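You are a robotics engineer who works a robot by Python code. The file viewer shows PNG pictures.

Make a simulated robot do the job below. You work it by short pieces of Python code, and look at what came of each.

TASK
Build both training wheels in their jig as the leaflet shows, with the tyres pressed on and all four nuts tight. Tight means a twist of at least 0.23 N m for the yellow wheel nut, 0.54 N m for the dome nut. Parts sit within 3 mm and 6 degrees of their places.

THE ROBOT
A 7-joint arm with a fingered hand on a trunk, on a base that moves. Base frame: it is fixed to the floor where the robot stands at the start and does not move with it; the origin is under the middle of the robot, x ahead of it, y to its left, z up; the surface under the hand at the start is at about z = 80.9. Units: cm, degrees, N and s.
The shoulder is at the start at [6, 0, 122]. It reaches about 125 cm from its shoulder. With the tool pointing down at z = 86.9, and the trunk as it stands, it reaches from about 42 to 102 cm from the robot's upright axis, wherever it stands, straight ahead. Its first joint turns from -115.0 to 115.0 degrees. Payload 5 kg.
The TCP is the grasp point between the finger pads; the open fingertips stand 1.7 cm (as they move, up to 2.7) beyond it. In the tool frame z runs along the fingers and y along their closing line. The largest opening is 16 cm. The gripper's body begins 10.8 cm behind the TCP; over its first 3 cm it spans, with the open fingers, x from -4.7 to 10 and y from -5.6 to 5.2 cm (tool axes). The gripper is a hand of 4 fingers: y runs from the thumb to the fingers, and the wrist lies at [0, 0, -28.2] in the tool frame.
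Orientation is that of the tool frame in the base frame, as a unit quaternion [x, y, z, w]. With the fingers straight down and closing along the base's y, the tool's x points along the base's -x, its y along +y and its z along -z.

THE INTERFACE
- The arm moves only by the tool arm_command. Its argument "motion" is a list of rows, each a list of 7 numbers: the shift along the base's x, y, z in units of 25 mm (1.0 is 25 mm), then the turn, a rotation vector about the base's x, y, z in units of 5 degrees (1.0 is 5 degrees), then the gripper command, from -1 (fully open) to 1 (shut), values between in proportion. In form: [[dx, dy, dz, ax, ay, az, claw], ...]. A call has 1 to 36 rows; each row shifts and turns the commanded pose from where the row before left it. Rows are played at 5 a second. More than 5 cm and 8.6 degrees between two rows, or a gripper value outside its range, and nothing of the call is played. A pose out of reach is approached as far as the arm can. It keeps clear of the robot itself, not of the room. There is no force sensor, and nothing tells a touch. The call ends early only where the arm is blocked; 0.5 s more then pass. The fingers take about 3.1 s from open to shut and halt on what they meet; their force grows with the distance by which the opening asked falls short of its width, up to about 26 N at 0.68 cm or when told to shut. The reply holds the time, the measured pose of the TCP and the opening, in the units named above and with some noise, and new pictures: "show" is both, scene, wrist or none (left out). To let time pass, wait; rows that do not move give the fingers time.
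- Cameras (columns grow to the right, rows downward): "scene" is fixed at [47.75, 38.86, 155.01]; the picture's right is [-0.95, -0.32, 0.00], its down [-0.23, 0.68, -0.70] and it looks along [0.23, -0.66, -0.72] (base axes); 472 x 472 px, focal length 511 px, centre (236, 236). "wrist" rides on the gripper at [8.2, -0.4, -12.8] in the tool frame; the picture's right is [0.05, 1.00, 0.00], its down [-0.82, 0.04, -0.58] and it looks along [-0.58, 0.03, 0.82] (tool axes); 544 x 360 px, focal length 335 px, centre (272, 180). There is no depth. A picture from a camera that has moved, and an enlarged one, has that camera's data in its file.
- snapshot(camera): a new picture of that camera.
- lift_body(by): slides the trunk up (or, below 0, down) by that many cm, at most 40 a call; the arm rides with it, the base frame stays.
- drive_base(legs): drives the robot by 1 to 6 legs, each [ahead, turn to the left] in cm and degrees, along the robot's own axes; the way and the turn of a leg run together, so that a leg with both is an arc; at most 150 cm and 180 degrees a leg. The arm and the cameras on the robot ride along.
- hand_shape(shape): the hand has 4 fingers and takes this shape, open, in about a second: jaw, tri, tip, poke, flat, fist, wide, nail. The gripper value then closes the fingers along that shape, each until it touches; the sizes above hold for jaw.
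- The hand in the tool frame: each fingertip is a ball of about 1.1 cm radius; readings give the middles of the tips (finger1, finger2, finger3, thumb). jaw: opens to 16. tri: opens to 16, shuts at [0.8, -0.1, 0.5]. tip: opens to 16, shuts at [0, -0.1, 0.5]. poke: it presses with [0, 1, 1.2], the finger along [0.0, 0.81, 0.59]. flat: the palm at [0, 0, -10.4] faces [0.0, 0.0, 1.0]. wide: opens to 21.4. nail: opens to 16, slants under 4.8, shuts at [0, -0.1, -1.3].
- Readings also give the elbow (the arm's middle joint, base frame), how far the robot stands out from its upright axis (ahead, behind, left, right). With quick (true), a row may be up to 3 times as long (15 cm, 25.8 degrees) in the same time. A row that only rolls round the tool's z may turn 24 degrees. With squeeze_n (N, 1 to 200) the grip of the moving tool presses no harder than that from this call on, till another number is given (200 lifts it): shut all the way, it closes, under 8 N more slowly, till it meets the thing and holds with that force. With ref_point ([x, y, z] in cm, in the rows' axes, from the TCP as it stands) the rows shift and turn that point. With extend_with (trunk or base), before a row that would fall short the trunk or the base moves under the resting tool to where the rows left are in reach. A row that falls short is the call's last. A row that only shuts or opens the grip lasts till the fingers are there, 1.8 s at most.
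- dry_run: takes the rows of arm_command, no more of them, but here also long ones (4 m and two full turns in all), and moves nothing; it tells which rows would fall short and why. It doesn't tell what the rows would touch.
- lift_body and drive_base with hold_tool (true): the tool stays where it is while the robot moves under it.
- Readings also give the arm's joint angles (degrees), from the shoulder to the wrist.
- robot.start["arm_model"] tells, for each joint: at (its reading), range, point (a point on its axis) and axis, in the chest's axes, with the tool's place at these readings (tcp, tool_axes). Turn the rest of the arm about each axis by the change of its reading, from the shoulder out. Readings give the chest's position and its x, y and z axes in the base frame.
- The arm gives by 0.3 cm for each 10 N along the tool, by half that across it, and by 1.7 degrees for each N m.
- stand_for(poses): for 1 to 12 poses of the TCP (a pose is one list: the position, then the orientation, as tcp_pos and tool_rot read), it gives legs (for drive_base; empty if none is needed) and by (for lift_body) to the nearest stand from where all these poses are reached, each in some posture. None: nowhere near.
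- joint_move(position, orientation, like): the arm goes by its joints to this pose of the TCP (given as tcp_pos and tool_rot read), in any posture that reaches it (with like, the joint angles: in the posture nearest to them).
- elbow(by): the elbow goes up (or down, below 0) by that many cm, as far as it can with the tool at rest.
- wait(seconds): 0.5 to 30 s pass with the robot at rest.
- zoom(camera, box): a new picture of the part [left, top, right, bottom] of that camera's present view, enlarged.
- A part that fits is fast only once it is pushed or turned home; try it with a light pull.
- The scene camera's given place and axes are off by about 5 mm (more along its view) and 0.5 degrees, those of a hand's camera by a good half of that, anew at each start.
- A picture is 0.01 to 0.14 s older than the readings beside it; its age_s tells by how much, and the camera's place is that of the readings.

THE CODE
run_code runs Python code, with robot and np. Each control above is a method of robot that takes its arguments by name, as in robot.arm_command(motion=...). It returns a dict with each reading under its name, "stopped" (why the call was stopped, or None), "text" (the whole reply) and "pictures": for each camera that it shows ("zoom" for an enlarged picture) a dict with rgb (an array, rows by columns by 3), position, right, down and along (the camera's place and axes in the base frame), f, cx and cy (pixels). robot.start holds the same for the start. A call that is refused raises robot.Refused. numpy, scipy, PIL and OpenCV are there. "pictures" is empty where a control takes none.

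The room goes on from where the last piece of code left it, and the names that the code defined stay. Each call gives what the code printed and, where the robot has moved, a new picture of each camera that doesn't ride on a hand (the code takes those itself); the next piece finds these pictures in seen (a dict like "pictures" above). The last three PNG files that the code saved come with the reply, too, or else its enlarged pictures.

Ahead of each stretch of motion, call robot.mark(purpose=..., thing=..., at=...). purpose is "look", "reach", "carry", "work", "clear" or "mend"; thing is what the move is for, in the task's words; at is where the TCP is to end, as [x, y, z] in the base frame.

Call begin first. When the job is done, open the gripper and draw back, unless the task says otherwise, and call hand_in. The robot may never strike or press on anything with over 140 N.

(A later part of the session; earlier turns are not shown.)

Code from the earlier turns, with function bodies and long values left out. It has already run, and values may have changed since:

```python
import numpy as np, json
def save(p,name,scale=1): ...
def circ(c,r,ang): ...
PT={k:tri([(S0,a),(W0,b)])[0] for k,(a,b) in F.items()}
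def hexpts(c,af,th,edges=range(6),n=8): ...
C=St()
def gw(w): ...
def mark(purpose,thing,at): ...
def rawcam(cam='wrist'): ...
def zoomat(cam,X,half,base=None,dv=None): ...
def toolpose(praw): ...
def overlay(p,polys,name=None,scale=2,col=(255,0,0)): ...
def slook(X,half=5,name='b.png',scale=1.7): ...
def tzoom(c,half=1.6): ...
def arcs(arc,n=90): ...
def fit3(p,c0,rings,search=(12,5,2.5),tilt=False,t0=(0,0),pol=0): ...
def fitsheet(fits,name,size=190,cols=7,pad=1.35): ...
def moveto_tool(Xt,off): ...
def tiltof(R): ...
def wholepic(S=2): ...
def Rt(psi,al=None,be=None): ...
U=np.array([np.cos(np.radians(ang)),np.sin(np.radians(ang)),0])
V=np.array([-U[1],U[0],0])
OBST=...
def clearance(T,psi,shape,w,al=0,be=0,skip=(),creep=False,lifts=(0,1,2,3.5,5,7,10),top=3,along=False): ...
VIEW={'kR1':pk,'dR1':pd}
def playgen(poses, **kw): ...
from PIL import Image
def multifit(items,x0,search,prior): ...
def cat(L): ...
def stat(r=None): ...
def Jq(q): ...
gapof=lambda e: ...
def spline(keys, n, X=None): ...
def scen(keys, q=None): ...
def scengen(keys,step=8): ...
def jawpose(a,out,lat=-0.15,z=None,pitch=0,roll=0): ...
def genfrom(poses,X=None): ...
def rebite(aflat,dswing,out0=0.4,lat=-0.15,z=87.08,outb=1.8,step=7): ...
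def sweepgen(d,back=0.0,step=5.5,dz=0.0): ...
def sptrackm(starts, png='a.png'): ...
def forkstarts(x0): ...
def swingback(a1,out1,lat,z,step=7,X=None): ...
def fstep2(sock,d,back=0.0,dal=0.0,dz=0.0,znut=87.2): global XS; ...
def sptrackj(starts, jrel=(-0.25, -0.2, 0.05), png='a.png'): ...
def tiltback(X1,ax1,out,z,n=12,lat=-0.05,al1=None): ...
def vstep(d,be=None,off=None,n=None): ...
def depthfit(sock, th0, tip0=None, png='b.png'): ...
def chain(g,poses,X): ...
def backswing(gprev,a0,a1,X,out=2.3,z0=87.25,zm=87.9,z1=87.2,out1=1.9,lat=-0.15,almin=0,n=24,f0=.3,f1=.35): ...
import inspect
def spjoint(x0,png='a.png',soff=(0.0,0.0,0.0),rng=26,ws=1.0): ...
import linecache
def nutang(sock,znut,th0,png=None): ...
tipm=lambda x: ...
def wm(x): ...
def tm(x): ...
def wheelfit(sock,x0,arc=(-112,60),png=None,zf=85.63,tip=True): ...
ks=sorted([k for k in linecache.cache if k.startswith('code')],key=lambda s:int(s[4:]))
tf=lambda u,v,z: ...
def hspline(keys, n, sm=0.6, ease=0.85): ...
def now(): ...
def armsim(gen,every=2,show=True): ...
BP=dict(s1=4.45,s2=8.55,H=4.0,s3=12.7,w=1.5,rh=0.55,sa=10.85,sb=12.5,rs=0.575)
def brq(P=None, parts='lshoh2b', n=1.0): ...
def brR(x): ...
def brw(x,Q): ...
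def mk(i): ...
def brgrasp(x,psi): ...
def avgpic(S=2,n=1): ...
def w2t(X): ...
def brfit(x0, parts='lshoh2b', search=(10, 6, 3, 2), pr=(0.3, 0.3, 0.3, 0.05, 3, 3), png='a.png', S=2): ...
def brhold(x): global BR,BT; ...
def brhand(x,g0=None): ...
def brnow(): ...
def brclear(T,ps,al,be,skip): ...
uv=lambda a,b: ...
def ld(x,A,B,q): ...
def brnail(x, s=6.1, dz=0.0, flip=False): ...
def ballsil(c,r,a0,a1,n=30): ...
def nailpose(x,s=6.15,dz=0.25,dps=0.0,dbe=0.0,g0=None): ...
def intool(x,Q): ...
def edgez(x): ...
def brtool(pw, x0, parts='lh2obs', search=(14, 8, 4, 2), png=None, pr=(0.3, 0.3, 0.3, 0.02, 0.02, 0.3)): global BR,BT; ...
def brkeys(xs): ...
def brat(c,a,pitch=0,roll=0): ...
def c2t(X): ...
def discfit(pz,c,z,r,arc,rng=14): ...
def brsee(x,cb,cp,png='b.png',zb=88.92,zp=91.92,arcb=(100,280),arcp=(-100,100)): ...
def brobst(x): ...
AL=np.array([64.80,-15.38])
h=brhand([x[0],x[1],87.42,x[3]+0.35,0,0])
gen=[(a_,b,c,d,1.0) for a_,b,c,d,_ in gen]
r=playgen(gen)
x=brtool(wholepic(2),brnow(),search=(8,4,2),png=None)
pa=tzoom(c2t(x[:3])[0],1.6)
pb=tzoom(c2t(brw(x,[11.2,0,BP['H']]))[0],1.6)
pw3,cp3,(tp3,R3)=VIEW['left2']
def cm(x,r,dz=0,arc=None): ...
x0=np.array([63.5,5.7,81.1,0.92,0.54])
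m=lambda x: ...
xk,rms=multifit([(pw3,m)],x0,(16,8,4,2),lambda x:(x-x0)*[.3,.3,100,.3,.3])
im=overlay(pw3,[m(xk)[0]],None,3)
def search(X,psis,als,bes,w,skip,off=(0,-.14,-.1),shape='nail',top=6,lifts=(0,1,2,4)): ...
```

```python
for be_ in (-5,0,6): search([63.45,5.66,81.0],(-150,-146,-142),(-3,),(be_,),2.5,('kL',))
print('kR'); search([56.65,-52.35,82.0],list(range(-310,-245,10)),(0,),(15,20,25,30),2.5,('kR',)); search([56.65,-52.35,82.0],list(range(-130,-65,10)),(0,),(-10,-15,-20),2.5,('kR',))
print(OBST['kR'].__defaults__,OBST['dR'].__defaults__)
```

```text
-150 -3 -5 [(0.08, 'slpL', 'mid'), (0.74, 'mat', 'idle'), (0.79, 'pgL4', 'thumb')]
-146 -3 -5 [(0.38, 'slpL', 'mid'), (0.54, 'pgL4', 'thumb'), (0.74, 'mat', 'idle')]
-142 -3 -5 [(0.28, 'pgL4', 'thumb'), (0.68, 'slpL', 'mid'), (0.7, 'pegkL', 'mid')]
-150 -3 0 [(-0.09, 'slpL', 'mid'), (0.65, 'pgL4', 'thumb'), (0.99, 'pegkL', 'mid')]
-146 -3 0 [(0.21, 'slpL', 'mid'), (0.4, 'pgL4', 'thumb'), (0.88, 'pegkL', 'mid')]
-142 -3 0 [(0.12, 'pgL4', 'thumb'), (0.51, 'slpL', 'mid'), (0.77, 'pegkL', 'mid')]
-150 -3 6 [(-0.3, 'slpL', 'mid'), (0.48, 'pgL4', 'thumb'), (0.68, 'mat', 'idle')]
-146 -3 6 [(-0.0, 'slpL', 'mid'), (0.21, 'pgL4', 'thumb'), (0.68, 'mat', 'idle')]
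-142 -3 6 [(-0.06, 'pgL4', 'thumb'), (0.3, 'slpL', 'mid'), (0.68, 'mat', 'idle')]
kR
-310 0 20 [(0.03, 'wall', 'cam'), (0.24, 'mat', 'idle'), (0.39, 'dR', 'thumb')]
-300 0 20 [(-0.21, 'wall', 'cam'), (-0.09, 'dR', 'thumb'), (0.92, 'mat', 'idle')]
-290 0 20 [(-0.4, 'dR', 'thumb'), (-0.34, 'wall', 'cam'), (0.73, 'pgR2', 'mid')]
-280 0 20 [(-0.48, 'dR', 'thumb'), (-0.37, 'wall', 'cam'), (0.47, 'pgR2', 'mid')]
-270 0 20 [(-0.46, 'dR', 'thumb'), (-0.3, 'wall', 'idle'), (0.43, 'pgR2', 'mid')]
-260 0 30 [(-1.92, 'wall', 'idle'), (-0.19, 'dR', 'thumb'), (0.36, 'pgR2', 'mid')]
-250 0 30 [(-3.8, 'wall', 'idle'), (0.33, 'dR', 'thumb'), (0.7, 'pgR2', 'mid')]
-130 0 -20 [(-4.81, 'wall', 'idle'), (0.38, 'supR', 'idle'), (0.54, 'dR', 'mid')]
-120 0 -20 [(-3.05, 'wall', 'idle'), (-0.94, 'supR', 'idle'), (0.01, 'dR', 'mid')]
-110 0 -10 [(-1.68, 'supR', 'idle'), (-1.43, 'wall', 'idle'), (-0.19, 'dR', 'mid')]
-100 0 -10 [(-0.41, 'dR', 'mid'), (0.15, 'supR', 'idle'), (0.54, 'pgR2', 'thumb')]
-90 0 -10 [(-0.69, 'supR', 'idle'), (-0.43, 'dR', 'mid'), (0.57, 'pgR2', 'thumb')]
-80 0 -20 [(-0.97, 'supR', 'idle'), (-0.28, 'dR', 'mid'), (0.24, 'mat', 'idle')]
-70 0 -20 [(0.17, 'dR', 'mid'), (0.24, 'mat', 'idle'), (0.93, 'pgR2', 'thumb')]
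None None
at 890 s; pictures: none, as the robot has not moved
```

```python
print('kR'); search([56.65,-52.35,82.1],list(range(-335,-300,5)),(0,-3,-6),(14,18,22,26),2.4,('kR',)); search([56.65,-52.35,82.1],list(range(-72,-35,5)),(0,-3),(-10,-14,-18),2.4,('kR',))
p=zoomat('scene',[58.8,-52.3,82],4.5); im=overlay(p,[circ([56.65,-52.35,82.35],.9,arcs(None,30)),hexpts(np.array([61.1,-52.3,81.7]),1.7,20)[0]],'a.png',2)
```

```text
kR
-335 0 26 [(-1.08, 'wall', 'thumb'), (-0.0, 'mat', 'idle'), (0.06, 'pgR3', 'idle')]
-330 -3 26 [(-0.83, 'wall', 'thumb'), (-0.71, 'pgR3', 'idle'), (0.63, 'mat', 'idle')]
-325 -6 26 [(-0.5, 'wall', 'thumb'), (-0.14, 'pgR3', 'idle'), (0.94, 'dR', 'thumb')]
-320 -6 26 [(-0.14, 'pgR3', 'idle'), (0.11, 'wall', 'thumb'), (0.75, 'dR', 'thumb')]
-315 -6 26 [(0.31, 'pgR3', 'idle'), (0.48, 'dR', 'thumb'), (0.54, 'wall', 'cam')]
-310 0 22 [(0.23, 'mat', 'idle'), (0.38, 'dR', 'thumb'), (0.48, 'wall', 'cam')]
-305 0 22 [(0.14, 'dR', 'thumb'), (0.38, 'wall', 'cam'), (0.45, 'mat', 'idle')]
-72 -3 -18 [(0.27, 'dR', 'mid'), (0.8, 'supR', 'idle'), (0.81, 'pgR2', 'thumb')]
-67 -3 -18 [(0.5, 'dR', 'mid'), (1.08, 'pgR2', 'thumb'), (1.08, 'wall', 'thumb')]
-62 -3 -18 [(0.47, 'wall', 'thumb'), (0.74, 'dR', 'mid'), (1.1, 'mat', 'idle')]
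-57 0 -18 [(0.12, 'wall', 'thumb'), (0.46, 'mat', 'idle'), (0.9, 'dR', 'mid')]
-52 0 -18 [(-0.43, 'wall', 'thumb'), (0.46, 'mat', 'idle'), (1.16, 'dR', 'mid')]
-47 0 -18 [(-0.94, 'wall', 'thumb'), (0.46, 'mat', 'idle'), (1.38, 'slpR', 'mid')]
-42 0 -18 [(-1.43, 'wall', 'thumb'), (0.46, 'mat', 'idle'), (1.03, 'slpR', 'mid')]
-37 0 -18 [(-1.88, 'wall', 'thumb'), (0.46, 'mat', 'idle'), (0.63, 'pgR1', 'idle')]
at 890 s; pictures: a.png
```

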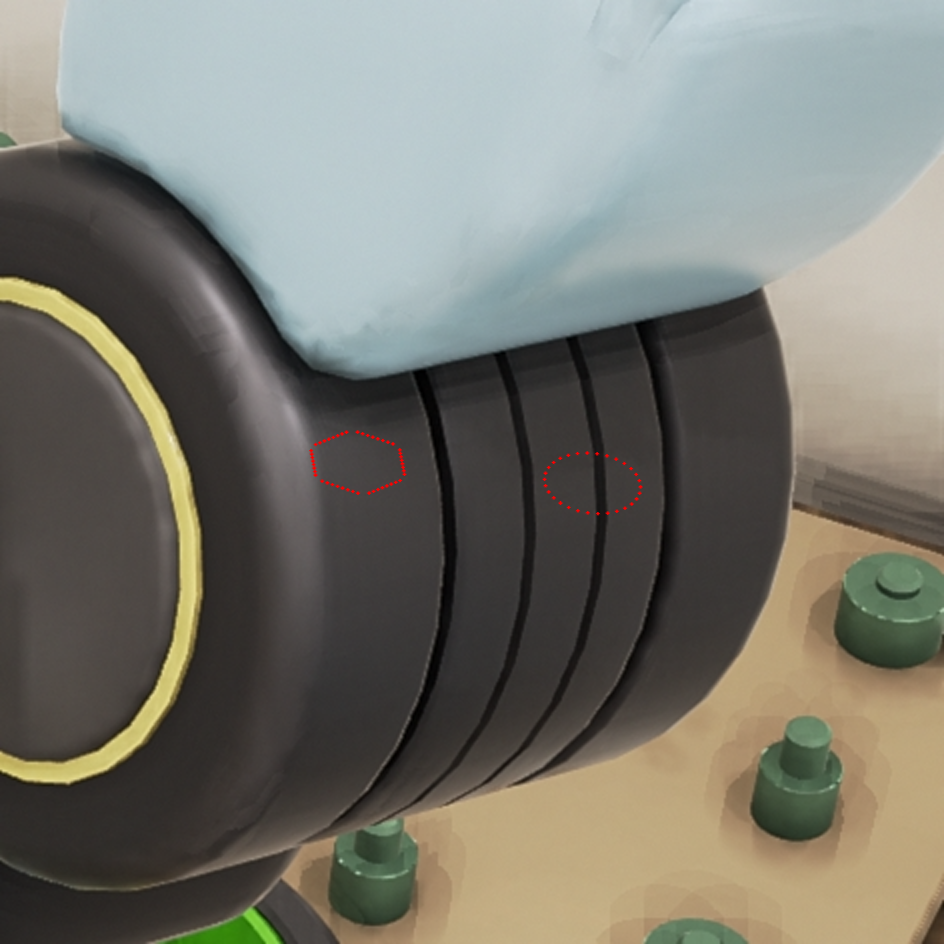

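```python
def chk(gen,shp='nail',skip=(),every=2,creep=False,w=None):
    res=armsim(gen)
    for (T,ps,al,be,g),(q,e) in list(zip(gen,res))[every-1::every]: print(T.round(1),round(ps),round(al),round(be),q.round(0),gapof(e),clearance(T,ps,shp,8*(1-g) if w is None else w,al,be,skip=skip,lifts=(0,),top=2,creep=creep))
def fixg(gen,g): return [(a_,b,c,d,g) for a_,b,c,d,_ in gen]
ps,al,be=-144,-3,-7; Tk=np.array([63.45-.1,5.66+.08,80.9])-Rt(ps,al,be)@np.array([0,-.14,-.05]); ax=Rt(ps,al,be)[:,2]
p0=C.p.copy(); zt=Rt(C.psi)[:,2]; g=gw(3.9); g2=gw(2.5)
keys=[(p0,C.psi,C.al,C.be,g),(p0-zt*1.5+[0,0,1.5],C.psi,C.al,C.be,g),(p0+[-2.5,2,5.5],-183,0,25,g),(np.array([65,-2,93.5]),-155,-2,3,g2),(Tk-ax*7,ps,al,be,g2),(Tk-ax*3.0,ps,al,be,g2)]
gen=hspline(keys,22,sm=1.2); gen=[(a_,b,c,d,g if k<7 else (g2 if k>9 else gw(3.9-.45*(k-6)))) for k,(a_,b,c,d,_) in enumerate(gen)]; chk(gen,skip=('kL',))
```

```text
max step 2.2 cm 5.9 deg | min gap 37.3 min elbow z 153 end j [-15.  47.  -8. 112.   0.  26.  63.] min|j6| 2
[ 70.6 -16.4  89.9] -189 -2 33 [ 29.  42.  16. 125.  18. -20.  60.] 37.5 [(1.41, 'bkL', 'thumb'), (1.88, 'bkR', 'idle')]
[ 69.9 -16.   92. ] -187 -1 32 [ 29.  39.  16. 126.  18. -16.  59.] 38.4 [(3.18, 'wheelR', 'idle'), (3.25, 'bkL', 'mid')]
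[ 68.5 -14.3  94. ] -183 0 25 [ 26.  35.  12. 124.  19.  -3.  56.] 40.9 [(5.31, 'bkL', 'mid'), (5.42, 'wheelL', 'mid')]
[ 67.4 -10.8  94.1] -175 -1 18 [ 17.  34.   6. 123.  17.   7.  55.] 45.1 [(5.43, 'wheelL', 'mid'), (6.22, 'bkL', 'mid')]
[66.3 -6.7 93.8] -165 -1 11 [  8.  34.  -0. 120.  13.  15.  56.] 49.8 [(3.79, 'bkL', 'idle'), (4.09, 'posts', 'idle')]
[65.2 -2.5 93.4] -156 -2 4 [ -1.  35.  -5. 118.   7.  23.  58.] 54.5 [(3.77, 'bkL', 'idle'), (4.56, 'posts', 'idle')]
[64.6  1.1 91.4] -151 -2 -1 [ -7.  38.  -7. 116.   4.  26.  60.] 58.3 [(5.02, 'wheelL', 'idle'), (5.19, 'upright', 'cam')]
[64.2  4.2 89.3] -147 -3 -4 [-12.  41.  -8. 114.   2.  28.  62.] 61.7 [(3.7, 'board', 'cam'), (3.7, 'upright', 'cam')]
[63.9  6.1 87.1] -144 -3 -7 [-15.  44.  -8. 112.   0.  29.  63.] 64.0 [(4.16, 'board', 'cam'), (4.16, 'upright', 'cam')]
[63.7  6.1 85. ] -144 -3 -7 [-15.  46.  -8. 112.   0.  27.  63.] 64.5 [(2.98, 'pegkL', 'mid'), (3.31, 'pgL4', 'thumb')]
[63.6  6.  83.8] -144 -3 -7 [-15.  47.  -8. 112.   0.  26.  63.] 64.7 [(2.0, 'pegkL', 'mid'), (2.33, 'pgL4', 'thumb')]
at 890 s; pictures: none, as the robot has not moved
```

```python
mark('clear','black bracket',gen[3][0]); r=playgen([(p0,C.psi,C.al,C.be,g)]+gen[:4])
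mark('reach','black washer',Tk); r=playgen(gen[4:]); stat(); print(r['fingertips'])
def wfit(X,rings,half=2.0,search=(14,6,3,2),tilt=False,c0=None):
    base=rawcam(); tp,R=toolpose(base); c0=R.T@(np.array(X)-tp) if c0 is None else np.array(c0,float); t0=tiltof(R)
    pt=tzoom(c0,half); f=fit3(pt,c0,rings,search=search,t0=t0,tilt=tilt); f['W']=tp+R@f['c']; print('  tool',f['c'].round(2),'pred',c0.round(2),'base',f['W'].round(2),'rms',round(f['rms'],2),'t0',np.round(t0,1)); return f
fk=wfit([63.45,5.66,81.12],[(0.9,0.02,[(80,280)]),(0.54,0.02,[(-70,70)])],search=(20,10,4,2)); fitsheet([('k',fk)],'a.png',600,pad=2.2)
slook([66,-23,88],13,'b.png',2); save(wholepic(1),'c.png',2)
```

```text
t=892.6 cmd=[ 69.851 -15.967  91.959] psi=-187.5 err=[-0.011 -0.143  0.021] dpsi=-0.03 tilt=[ -5.13 -29.39] w=3.91 j=[29.1, 38.7, 15.8, 125.9, 18.8, -15.6, 58.8] 
t=896.4 cmd=[63.633  5.963 83.831] psi=-144.0 err=[ 0.017 -0.013  0.099] dpsi=0.11 tilt=[-6.66  4.2 ] w=2.54 j=[-16.0, 47.3, -9.3, 111.5, 2.2, 26.9, 61.4] 
  elbow [44.32, 10.08, 152.8] wall gap 65.0 chest [0.02, 0.07, 122.09] out [75.2, 31.0, 35.0, 35.0]
[[2.99, 12.51, -1.49], [-0.03, 2.37, -1.21], [-2.99, 12.48, -1.42], [-0.01, -2.59, -1.36]]
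  tool [-0.1  -0.09  2.91] pred [-0.08  0.07  2.88] base [63.34  5.77 81.09] rms 0.23 t0 [2.8 7.3]
at 896 s; pictures: scene, a.png, b.png, c.png
```

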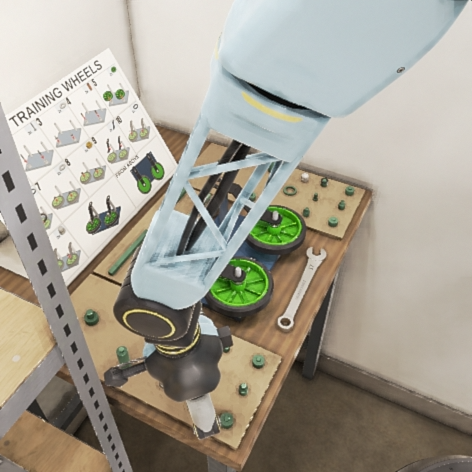

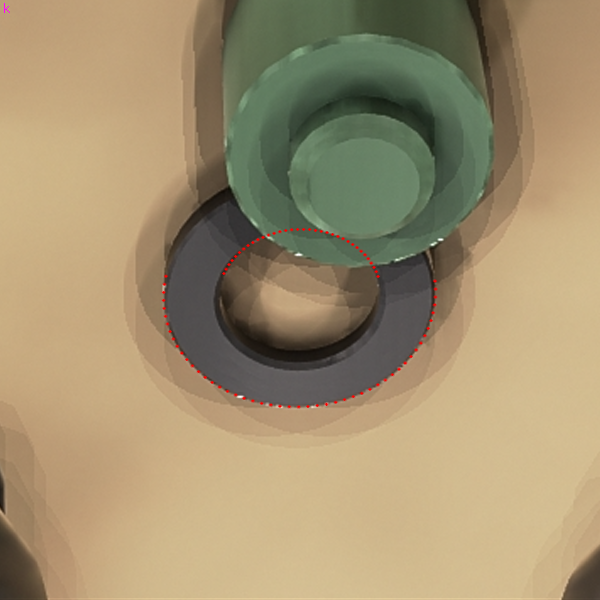

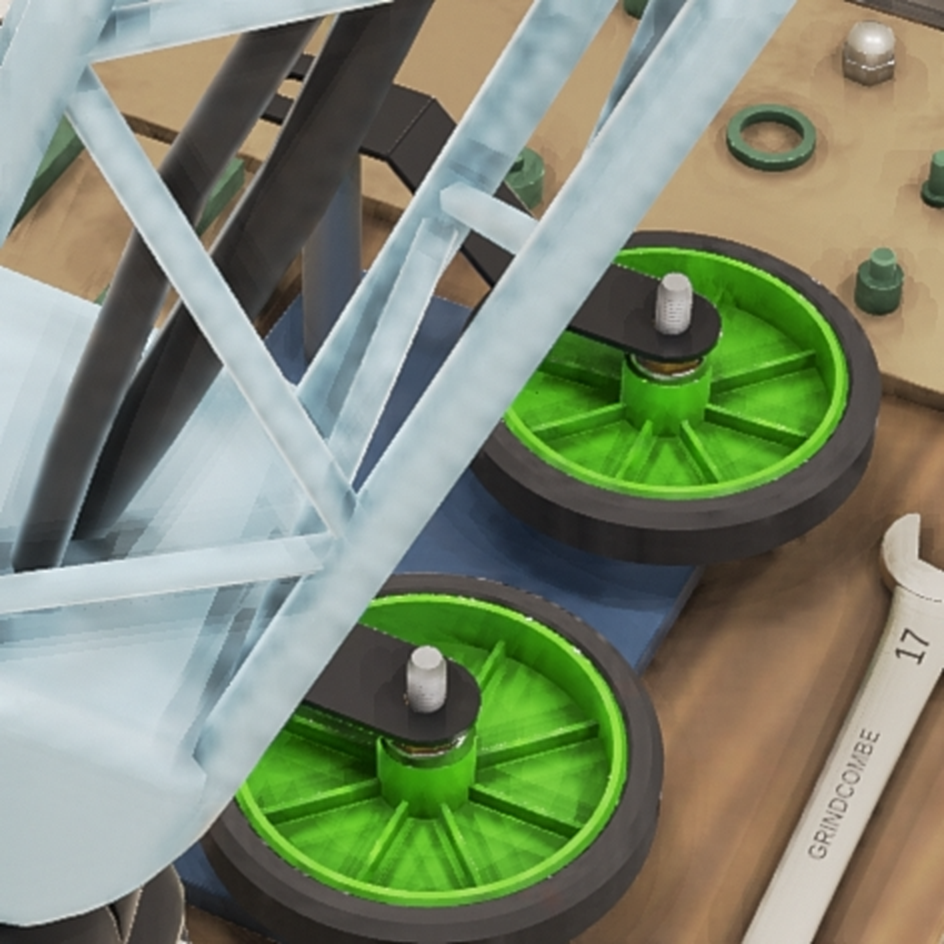

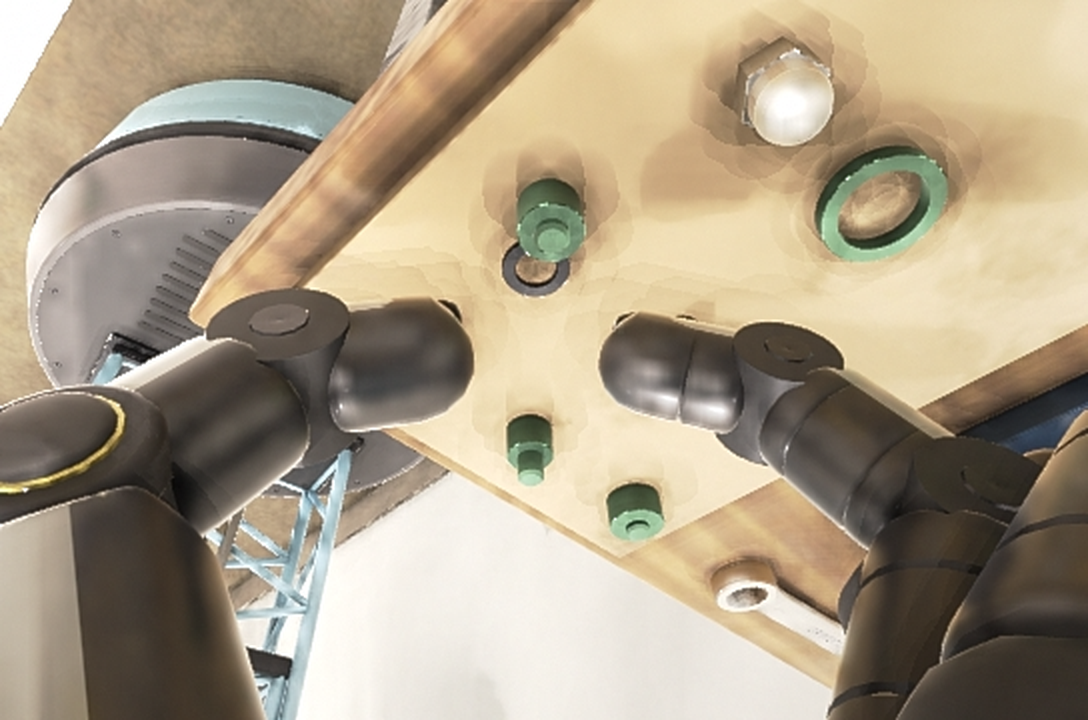

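```python
Wc=C.p+Rt(C.psi)@fk['c']; al=-2.0; Tg=Wc-Rt(C.psi,al,C.be)@np.array([0.1,-0.13,-0.38]); print(Wc,Tg,clearance(Tg+[0,0,.25],C.psi,'nail',2.1,al,C.be,skip=('kL',),lifts=(0,1),top=4))
g=gw(2.1); gen=fixg(hspline([now(),(Tg+[0,0,1.2]+(C.p-Tg)*[.2,.2,0],C.psi,al,C.be,g),(Tg,C.psi,al,C.be,g)],5),g); r=playgen(gen); print(r['fingertips'])
f=wfit(None,[(0.9,0.02,[(130,230)]),(0.54,0.02,[(110,250)])],c0=[0.1,-.13,-.15],search=(10,4,2)); fitsheet([('k',f)],'a.png',600,pad=2.6)
```

```text
[63.307  5.646 80.955] [63.273  5.445 80.595] [(0.23, 'pgL4', 'thumb'), (0.33, 'slpL', 'mid'), (0.35, 'mat', 'idle'), (0.73, 'pegkL', 'mid')]
t=897.9 cmd=[63.273  5.445 80.595] psi=-144.0 err=[-0.143 -0.115  0.235] dpsi=0.07 tilt=[-5.83  4.6 ] w=2.05 j=[-14.4, 50.3, -8.1, 111.2, 2.9, 24.4, 60.1] 
[[2.97, 12.29, -1.29], [-0.01, 1.92, -1.26], [-2.99, 12.29, -1.39], [0.0, -2.28, -1.41]]
  tool [-0.85 -0.04  1.03] pred [ 0.1  -0.13 -0.15] base [62.31  5.1  80.03] rms 0.64 t0 [1.8 7.2]
at 898 s; pictures: scene, a.png
```

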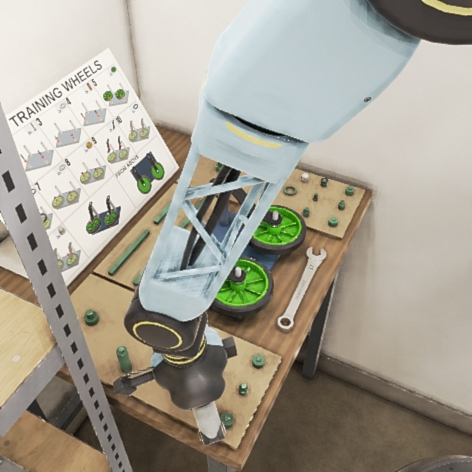

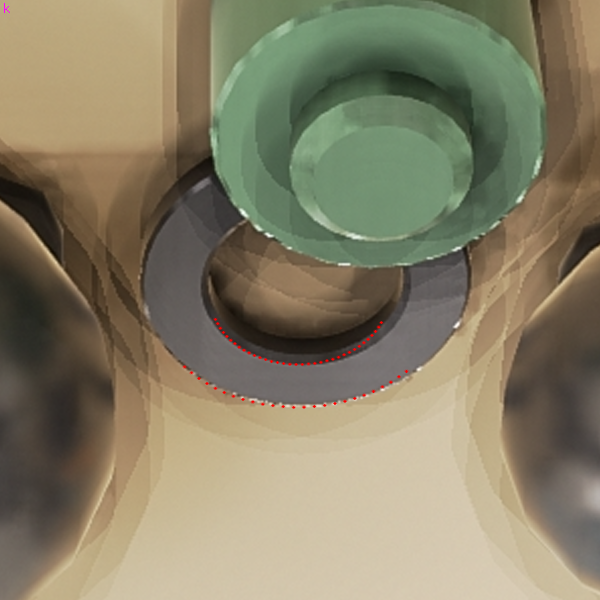

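```python
f=wfit(None,[(0.9,0.02,[(70,310)]),(0.555,0.02,[(90,290)])],c0=[0.15,-.13,-.15],search=(8,4,2))
if abs(f['c'][0]-0.1)<0.3 and -0.5<f['c'][2]<-0.05:
    r=playgen([(C.p.copy(),C.psi,C.al,C.be,1.0)]*2,squeeze_n=5); print(r['fingertips'])
    p0=C.p.copy(); back=-Rt(C.psi,0,0)[:,0]; mark('carry','black washer',[64.85,-15.43,87.7])
    r=playgen([(p0+back*b+[0,0,dz],C.psi,C.al,C.be,1.0) for b,dz in ((0.05,0.25),(0.15,0.7),(0.3,1.4),(0.4,2.2),(0.4,3.0))]); print(r['fingertips'])
    f=wfit(None,[(0.9,0.02,[(135,225),(-50,50)]),(0.555,0.02,[(0,360)])],c0=[0.15,-.13,-.25],search=(10,4,2),tilt=True); print(f['tilt']); fitsheet([('k',f)],'a.png',600,pad=2.0)
```

```text
tool [ 0.07 -0.06 -0.26] pred [ 0.15 -0.13 -0.15] base [63.15  5.78 81.19] rms 0.61 t0 [1.8 7.2]
t=899.0 cmd=[63.273  5.445 80.595] psi=-144.0 err=[-0.053 -0.195  0.275] dpsi=-0.04 tilt=[-6.    4.42] w=1.12 j=[-14.5, 50.2, -8.3, 111.3, 2.8, 24.2, 60.2] 
[[3.01, 11.84, -0.88], [0.06, 1.37, -1.19], [-3.02, 11.77, -0.95], [-0.01, -2.02, -1.36]]
t=900.5 cmd=[62.95   5.21  83.595] psi=-144.0 err=[-0.18  -0.02   0.225] dpsi=0.18 tilt=[-5.94  4.55] w=0.95 j=[-14.7, 47.0, -8.7, 112.6, 2.7, 26.2, 59.9] 
[[2.98, 10.09, 0.3], [0.06, 1.37, -1.19], [-3.01, 9.98, 0.21], [0.05, -1.9, -1.38]]
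  tool [-0.01 -0.17  0.12] pred [ 0.15 -0.13 -0.25] base [62.82  5.35 83.64] rms 0.07 t0 [2.  7.2]
[-0.25   5.666]
at 900 s; pictures: scene, a.png
```

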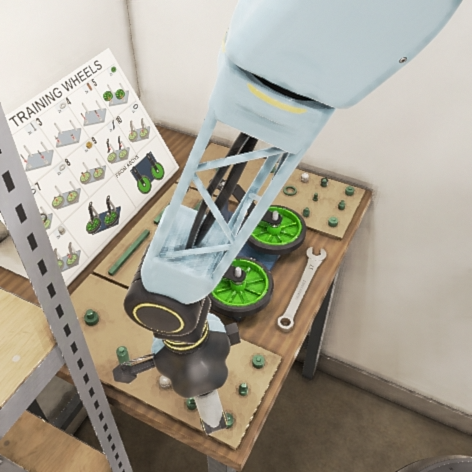

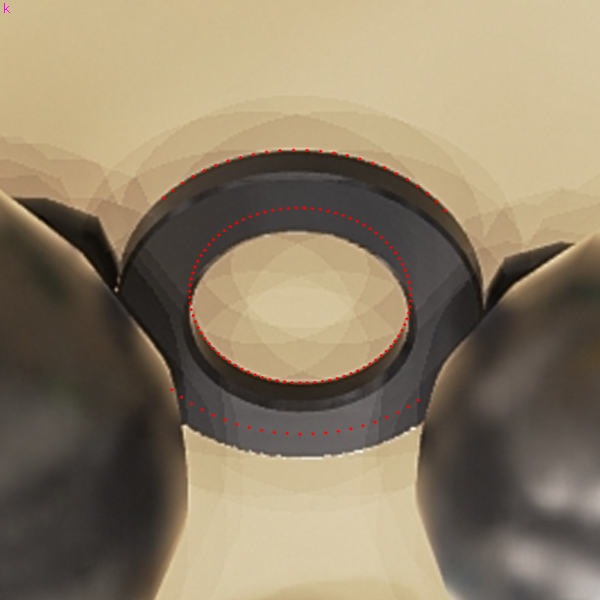

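```python
KR=[(0.89,0.02,[(140,220)]),(0.89,0.2,[(-55,55)]),(0.545,0.02,[(-75,75)]),(0.545,0.2,[(105,255)])]
fk=wfit(None,KR,c0=[0.0,-.17,-.12],search=(5,3,2),tilt=True); print(fk['tilt']); KO=fk['c'].copy()
ps,al,be=-150,-1.0,-6.5; Tb=np.r_[AL+[.02,-.02],89.8]-Rt(ps,al,be)@KO
keys=[now(),(C.p+[0,-0.5,5],C.psi,C.al,C.be,1),(np.array([63.8,-3,94.5]),-148,al,be,1),(Tb+[0,2.5,4.3],ps,al,be,1),(Tb+[0,0,2.0],ps,al,be,1),(Tb,ps,al,be,1)]
gen=fixg(hspline(keys,22,sm=1.2),1.0); chk(gen,creep=True,w=1)
print(clearance(Tb-[0,0,2.0],ps,'nail',2.2,al,be,creep=True,lifts=(0,),top=5))
```

```text
tool [ 0.1  -0.18 -0.27] pred [ 0.   -0.17 -0.12] base [62.93  5.46 84.01] rms 0.23 t0 [2.  7.2]
[-0.025  5.986]
  max step 1.9 cm 0.8 deg | min gap 50.9 min elbow z 153 end j [  5.  43. -10. 109.   3.  33.  45.] min|j6| 26
[62.9  5.1 84.6] -144 -2 -7 [-14.  46.  -9. 113.   3.  27.  60.] 63.9 [(1.85, 'ringL', 'creep'), (1.99, 'pgL1', 'creep')]
[63.   4.9 86.6] -144 -2 -7 [-14.  44.  -9. 113.   2.  29.  60.] 63.5 [(3.14, 'wheelL', 'idle'), (3.66, 'pgL1', 'creep')]
[63.   3.9 89.1] -144 -2 -7 [-14.  41.  -9. 114.   2.  31.  59.] 62.4 [(3.86, 'wheelL', 'creep'), (4.53, 'board', 'cam')]
[63.3  1.2 91.3] -146 -2 -7 [-11.  39. -10. 114.   2.  33.  57.] 60.4 [(4.76, 'wheelL', 'creep'), (4.84, 'board', 'cam')]
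[63.7 -1.8 93.5] -147 -1 -7 [ -8.  37. -10. 113.   3.  35.  55.] 58.3 [(4.52, 'wheelL', 'creep'), (4.77, 'bkL', 'idle')]
[64.  -5.4 94.3] -148 -1 -7 [ -5.  37. -10. 112.   3.  36.  53.] 56.3 [(3.14, 'bkL', 'creep'), (3.6, 'posts', 'idle')]
[64.4 -9.1 94.1] -149 -1 -7 [ -1.  38. -10. 111.   3.  36.  50.] 54.4 [(1.63, 'bkL', 'creep'), (2.43, 'posts', 'creep')]
[ 64.7 -12.5  93.7] -150 -1 -7 [  2.  39. -11. 110.   3.  36.  48.] 52.7 [(1.53, 'bkL', 'creep'), (2.78, 'posts', 'creep')]
[ 64.8 -14.7  92.2] -150 -1 -7 [  4.  40. -10. 109.   3.  35.  46.] 51.5 [(2.72, 'bkL', 'creep'), (3.27, 'wheelL', 'mid')]
[ 64.8 -15.5  90.5] -150 -1 -7 [  5.  42. -10. 109.   3.  34.  45.] 51.0 [(1.64, 'wheelL', 'mid'), (2.83, 'bkL', 'creep')]
[ 64.8 -15.6  89.5] -150 -1 -6 [  5.  43. -10. 109.   3.  33.  45.] 50.9 [(0.73, 'wheelL', 'thumb'), (2.24, 'bkL', 'thumb')]
[(0.17, 'wheelL', 'thumb'), (0.27, 'bkL', 'thumb'), (1.08, 'wheelR', 'creep'), (1.9, 'bkR', 'idle'), (3.54, 'posts', 'creep')]
at 900 s; pictures: 4751_zoom.png
```

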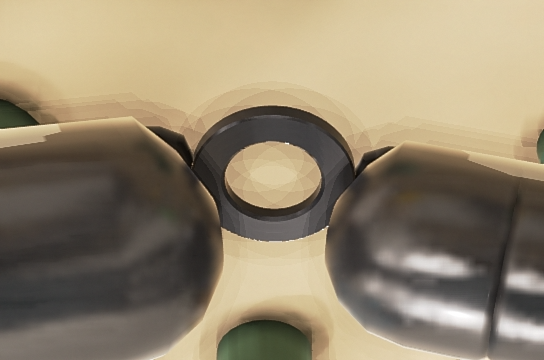

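```python
r=playgen(gen); stat(); print(r['fingertips'])
def overbolt3(sock,KO,rings,ztip=88.95,png='a.png',tipxy=None):
    f=wfit(None,rings,c0=KO,search=(5,3,2),tilt=True)
    base=rawcam(); tp,R=toolpose(base); t0=tiltof(R); up=R.T@[0,0,1]
    # bracket's round end and hole are concentric with the bolt
    c0=R.T@(np.r_[PT[sock][:2],87.42]-tp); pz=tzoom(c0,2.6); a0=(172-C.psi-180)
    def m(x):
        an=np.radians(np.linspace(172-85,172+85,30)); A=circ([0,0,0],1.5,an); B=circ([0,0,0],1.5,an+.01)
        for sg in (1,-1):
            Q=np.array([s*U+sg*1.5*V for s in np.linspace(.3,2.2,8)]); A=np.vstack([A,Q]); B=np.vstack([B,Q+.01*U])
        return A@R+x,B@R+x
    xb,rms=multifit([(pz,m)],c0,(14,8,4,2),lambda x:np.r_[(x-c0)*.1,(x-c0)@up*30]); tip=xb+up*1.55
    an=np.radians(np.arange(0,360,15)); tm=lambda x:(circ([0,0,0],.38,an)@R+x,circ([0,0,0],.38,an+.01)@R+x)
    d=R@(tip-f['c']); print('  tip in tool',tip.round(2),'rms',round(rms,2),'tip - part (base)',d.round(2),'tilt',np.round(f['tilt'],1),'level',np.round(t0,1))
    overlay(pz,[m(xb)[0],tm(tip)[0]],png,2); return f,tip,d
f,tip,d=overbolt3('sockL',KO,KR)
```

```text
t=905.2 cmd=[ 64.797 -15.622  89.547] psi=-150.0 err=[-0.047 -0.088  0.043] dpsi=0.08 tilt=[-4.5  5.3] w=0.95 j=[4.3, 43.0, -10.5, 108.9, 2.9, 32.8, 45.2] 
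  elbow [43.03, -3.49, 155.58] wall gap 51.4 chest [0.02, 0.05, 122.06] out [75.5, 31.0, 35.0, 35.0]
[[2.98, 10.09, 0.3], [0.06, 1.37, -1.19], [-3.01, 9.98, 0.21], [0.05, -1.9, -1.38]]
  tool [ 0.23 -0.18 -0.49] pred [ 0.1  -0.18 -0.27] base [ 64.95 -15.23  90.2 ] rms 0.27 t0 [1.3 6.9]
  tip in tool [ 0.24 -0.16  0.54] rms 0.27 tip - part (base) [-0.07 -0.1  -1.02] tilt [-0.2  7.2] level [1.3 6.9]
at 905 s; pictures: scene, a.png
```

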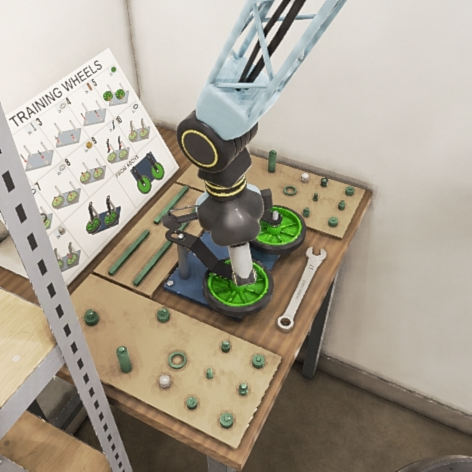

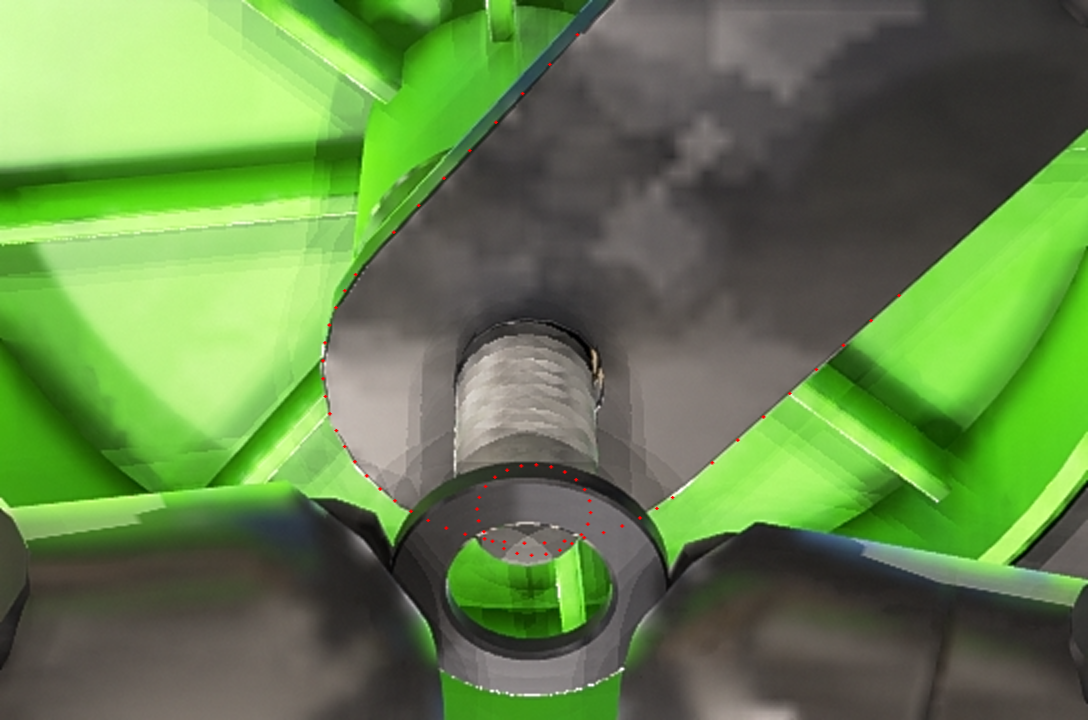

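```python
p0=C.p.copy(); r=playgen([(p0+[0,0,-dz],C.psi,C.al,C.be,1.0) for dz in (0.25,0.5,0.75,1.0,1.2)]); print(r['fingertips'])
f=wfit(None,[KR[0],KR[1]],c0=KO,search=(5,3,2),tilt=True); print(f['tilt']); save(f['p'],'a.png',1.8)
```

```text
t=906.6 cmd=[ 64.797 -15.622  88.347] psi=-150.0 err=[-0.107 -0.178  0.203] dpsi=0.08 tilt=[-4.03  5.31] w=0.94 j=[5.5, 44.1, -9.3, 108.6, 2.5, 32.1, 45.3] 
[[2.98, 10.09, 0.3], [0.06, 1.37, -1.19], [-3.01, 9.98, 0.21], [0.05, -1.9, -1.38]]
  tool [-0.04 -0.21 -0.05] pred [ 0.1  -0.18 -0.27] base [ 64.63 -15.45  88.5 ] rms 0.25 t0 [0.9 6.6]
[0.995 2.317]
at 907 s; pictures: scene, a.png
```

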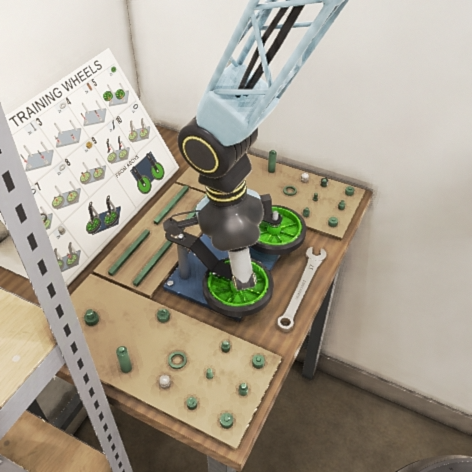

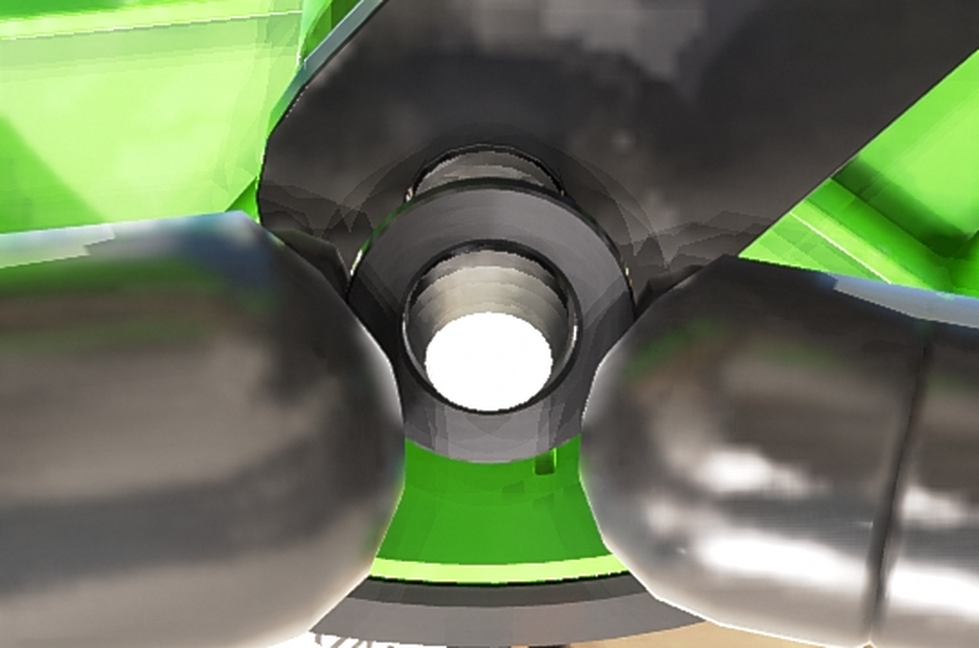

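```python
ps,al,be=-65,-3,-19; Rm=Rt(ps,al,be); Tk=np.array([56.65-.1,-52.35+.1,82.25])-Rm@np.array([0.08,-.14,-.3]); ax=Rm[:,2]; g=gw(2.2)
print(Tk,clearance(Tk+[0.1,-.1,.1],ps,'nail',2.2,al,be,skip=('kR',),lifts=(0,1,2,4),top=5,along=True))
p1=C.p+[0,0,-0.45]
keys=[(p1,C.psi,C.al,C.be,g),(p1+[0,0,3.5],C.psi,C.al,C.be,g),(np.array([60.5,-20,95.]),-135,-2,-8,g),(np.array([56.0,-36,95.5]),-85,-3,-14,g),(Tk-ax*9+[0,.5,0],ps,al,be,g),(Tk-ax*3.2+0.3*V,ps,al,be,g)]
gen=fixg(hspline(keys,26,sm=1.5),g); chk(gen,skip=('kR',))
```

```text
[ 56.763 -52.341  82.   ] [(0.57, 'dR', 'mid'), (0.82, 'wall', 'thumb'), (1.13, 'mat', 'idle'), (1.35, 'pgR2', 'thumb'), (2.24, 'supR', 'idle')]
  max step 2.6 cm 7.8 deg | min gap 26.0 min elbow z 152 end j [ 44.  48.   0. 108. -38.   6. -32.] min|j6| 6
[ 64.8 -15.6  89.1] -150 -1 -7 [  5.  43.  -9. 109.   2.  32.  45.] 50.7 [(0.7, 'wheelL', 'thumb'), (1.8, 'bkL', 'thumb')]
[ 64.4 -16.   91.2] -149 -1 -7 [  6.  41. -10. 109.   2.  34.  44.] 50.6 [(2.48, 'wheelL', 'thumb'), (3.31, 'bkR', 'idle')]
[ 62.6 -17.8  93.2] -142 -2 -7 [  7.  38.  -9. 112.  -1.  34.  39.] 49.6 [(4.39, 'bkR', 'idle'), (4.85, 'wheelL', 'thumb')]
[ 60.4 -20.8  94.9] -133 -2 -8 [ 10.  35.  -9. 115.  -6.  32.  31.] 48.0 [(5.41, 'bkR', 'idle'), (5.86, 'posts', 'idle')]
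[ 59.  -25.2  95.2] -119 -2 -10 [ 15.  34.  -8. 116. -12.  29.  19.] 45.5 [(4.76, 'bkR', 'idle'), (5.07, 'posts', 'idle')]
[ 57.7 -30.1  95.3] -103 -3 -12 [ 21.  34.  -6. 118. -19.  25.   5.] 42.5 [(4.43, 'bkR', 'idle'), (4.77, 'posts', 'idle')]
[ 56.3 -35.1  95.4] -88 -3 -14 [ 28.  33.  -3. 119. -25.  20.  -9.] 38.8 [(4.91, 'bkR', 'idle'), (5.38, 'posts', 'idle')]
[ 55.7 -39.9  94.1] -79 -3 -15 [ 34.  35.  -1. 117. -29.  16. -18.] 35.4 [(4.29, 'bkR', 'idle'), (5.51, 'posts', 'idle')]
[ 55.4 -44.3  92.4] -73 -3 -17 [ 39.  38.  -0. 115. -33.  13. -25.] 32.0 [(4.9, 'bkR', 'idle'), (6.47, 'wheelR', 'idle')]
[ 55.2 -48.1  90.8] -67 -3 -19 [ 44.  41.   2. 113. -36.  10. -31.] 28.7 [(5.06, 'wall', 'thumb'), (5.65, 'wheelR', 'idle')]
[ 55.5 -50.   88.4] -65 -3 -19 [ 45.  44.   2. 111. -38.   8. -32.] 27.0 [(3.03, 'wall', 'thumb'), (4.65, 'wheelR', 'idle')]
[ 56.  -50.8  86.2] -65 -3 -19 [ 44.  47.   0. 109. -38.   7. -32.] 26.3 [(2.32, 'wall', 'thumb'), (3.91, 'slpR', 'mid')]
[ 56.2 -51.2  85. ] -65 -3 -19 [ 44.  48.   0. 108. -38.   6. -32.] 26.0 [(1.99, 'wall', 'thumb'), (3.14, 'slpR', 'mid')]
at 907 s; pictures: none, as the robot has not moved
```

```python
a=(C.psi,C.al,C.be); r=playgen([(C.p+[0,0,-0.25],*a,1.0),(p1,*a,1.0)])
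mark('clear','black washer',p1+[0,0,3.5]); r=playgen([(p1,*a,g)]+gen[:4])
pz=tzoom(c2t([64.85,-15.43,87.7])[0],2.2); save(pz,'b.png',1.5)
mark('reach','black washer',Tk); r=playgen(gen[4:]); stat(); print(r['fingertips'])
fk=wfit([56.65,-52.35,82.35],[(0.89,0.02,[(100,260)]),(0.89,0.2,[(-55,55)]),(0.545,0.02,[(-75,75)])],search=(24,12,5,2)); fitsheet([('k',fk)],'a.png',600,pad=2.2)
pw=wholepic(2); save(pw,'c.png'); VIEW['right3']=(pw,C.p.copy(),toolpose(rawcam()))
```

```text
t=907.3 cmd=[ 64.797 -15.622  87.897] psi=-150.0 err=[-0.047 -0.188  0.233] dpsi=0.08 tilt=[-4.03  5.31] w=0.86 j=[5.5, 44.4, -9.3, 108.5, 2.5, 31.8, 45.3] 
t=909.5 cmd=[ 64.384 -16.043  91.222] psi=-148.6 err=[-0.024 -0.137  0.218] dpsi=0.05 tilt=[-4.15  5.01] w=2.25 j=[5.6, 41.0, -9.6, 109.6, 1.8, 33.8, 44.0] 
t=914.4 cmd=[ 56.216 -51.169  85.021] psi=-65.0 err=[-0.016 -0.181  0.089] dpsi=-0.06 tilt=[-15.59 -10.57] w=2.27 j=[44.1, 48.3, -0.2, 107.8, -36.7, 6.4, -33.1] 
  elbow [35.14, -28.05, 152.17] wall gap 25.9 chest [0.01, 0.02, 122.04] out [69.8, 31.0, 35.0, 55.3]
[[2.97, 12.29, -1.27], [0.01, 2.23, -1.28], [-2.99, 12.2, -1.14], [-0.06, -2.4, -1.4]]
  tool [-0.24 -0.35  2.94] pred [-0.09 -0.24  3.  ] base [ 56.6  -52.51  82.45] rms 0.21 t0 [ 2.9 18.6]
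at 914 s; pictures: scene, b.png, a.png, c.png
```

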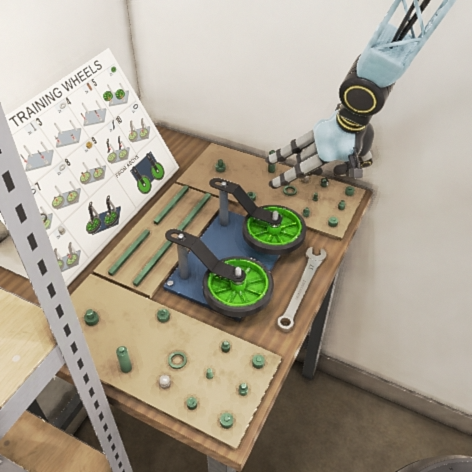

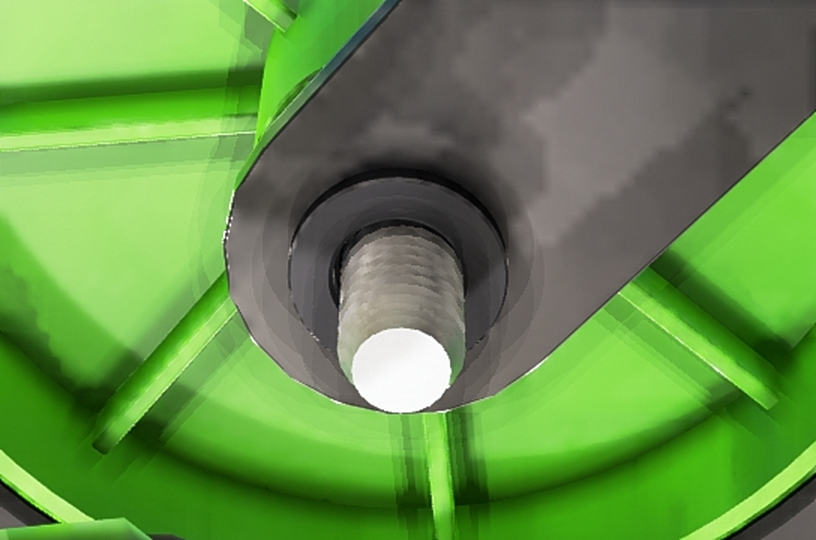

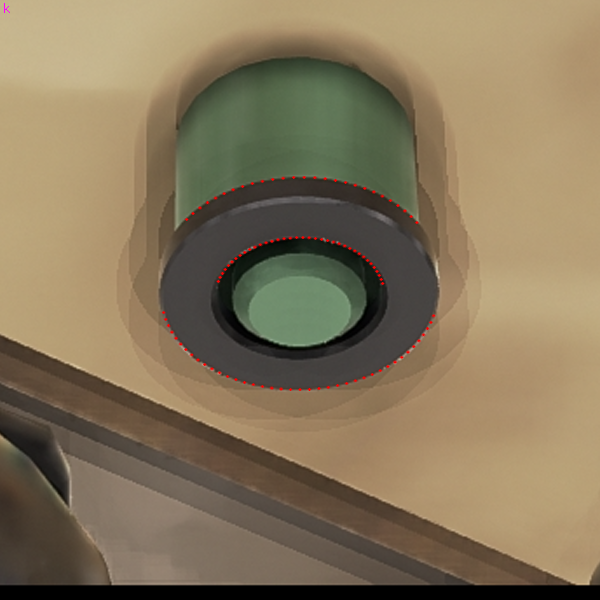

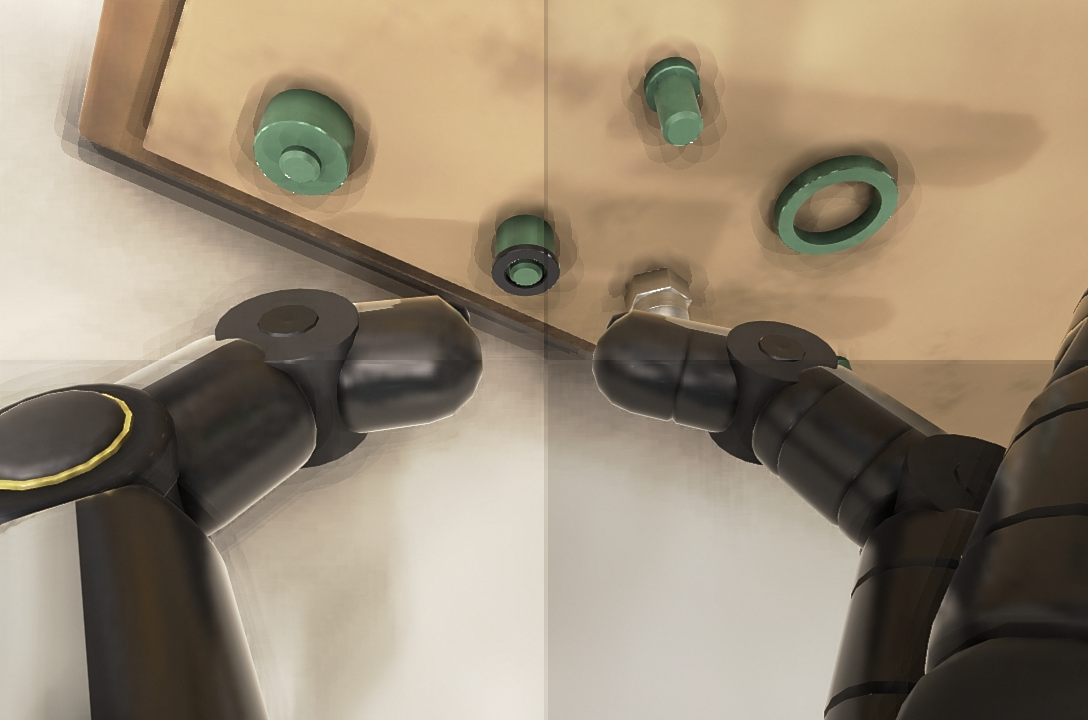

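```python
T=moveto_tool(fk['c'],[0.1,-0.15,-0.33]); print(T,clearance(T+[0,-.15,.1],C.psi,'nail',2.2,C.al,C.be,skip=('kR',),lifts=(0,),top=4))
a=(C.psi,C.al,C.be); gen=fixg(hspline([now(),(T-ax*1.2,*a,C.g),(T,*a,C.g)],5),C.g); r=playgen(gen); print(r['fingertips'])
fk=wfit(None,[(0.89,0.02,[(100,260)]),(0.89,0.2,[(-55,55)]),(0.545,0.02,[(-75,75)])],c0=[0.1,-.15,-.33],search=(12,5,2)); fitsheet([('k',fk)],'a.png',700,pad=2.4)
```

```text
[ 56.775 -52.441  82.039] [(0.57, 'dR', 'mid'), (0.66, 'wall', 'thumb'), (1.17, 'mat', 'idle'), (1.43, 'pgR2', 'thumb')]
t=915.8 cmd=[ 56.775 -52.441  82.039] psi=-65.0 err=[ 0.045 -0.169  0.021] dpsi=-0.06 tilt=[-15.59 -10.57] w=2.27 j=[44.0, 51.9, -0.9, 105.0, -36.8, 5.3, -33.0] 
[[2.97, 12.29, -1.27], [0.01, 2.23, -1.28], [-2.99, 12.2, -1.14], [-0.06, -2.4, -1.4]]
  tool [ 0.09 -0.15 -0.28] pred [ 0.1  -0.15 -0.33] base [ 56.75 -52.49  82.36] rms 0.21 t0 [ 2.9 18.7]
at 916 s; pictures: scene, a.png
```

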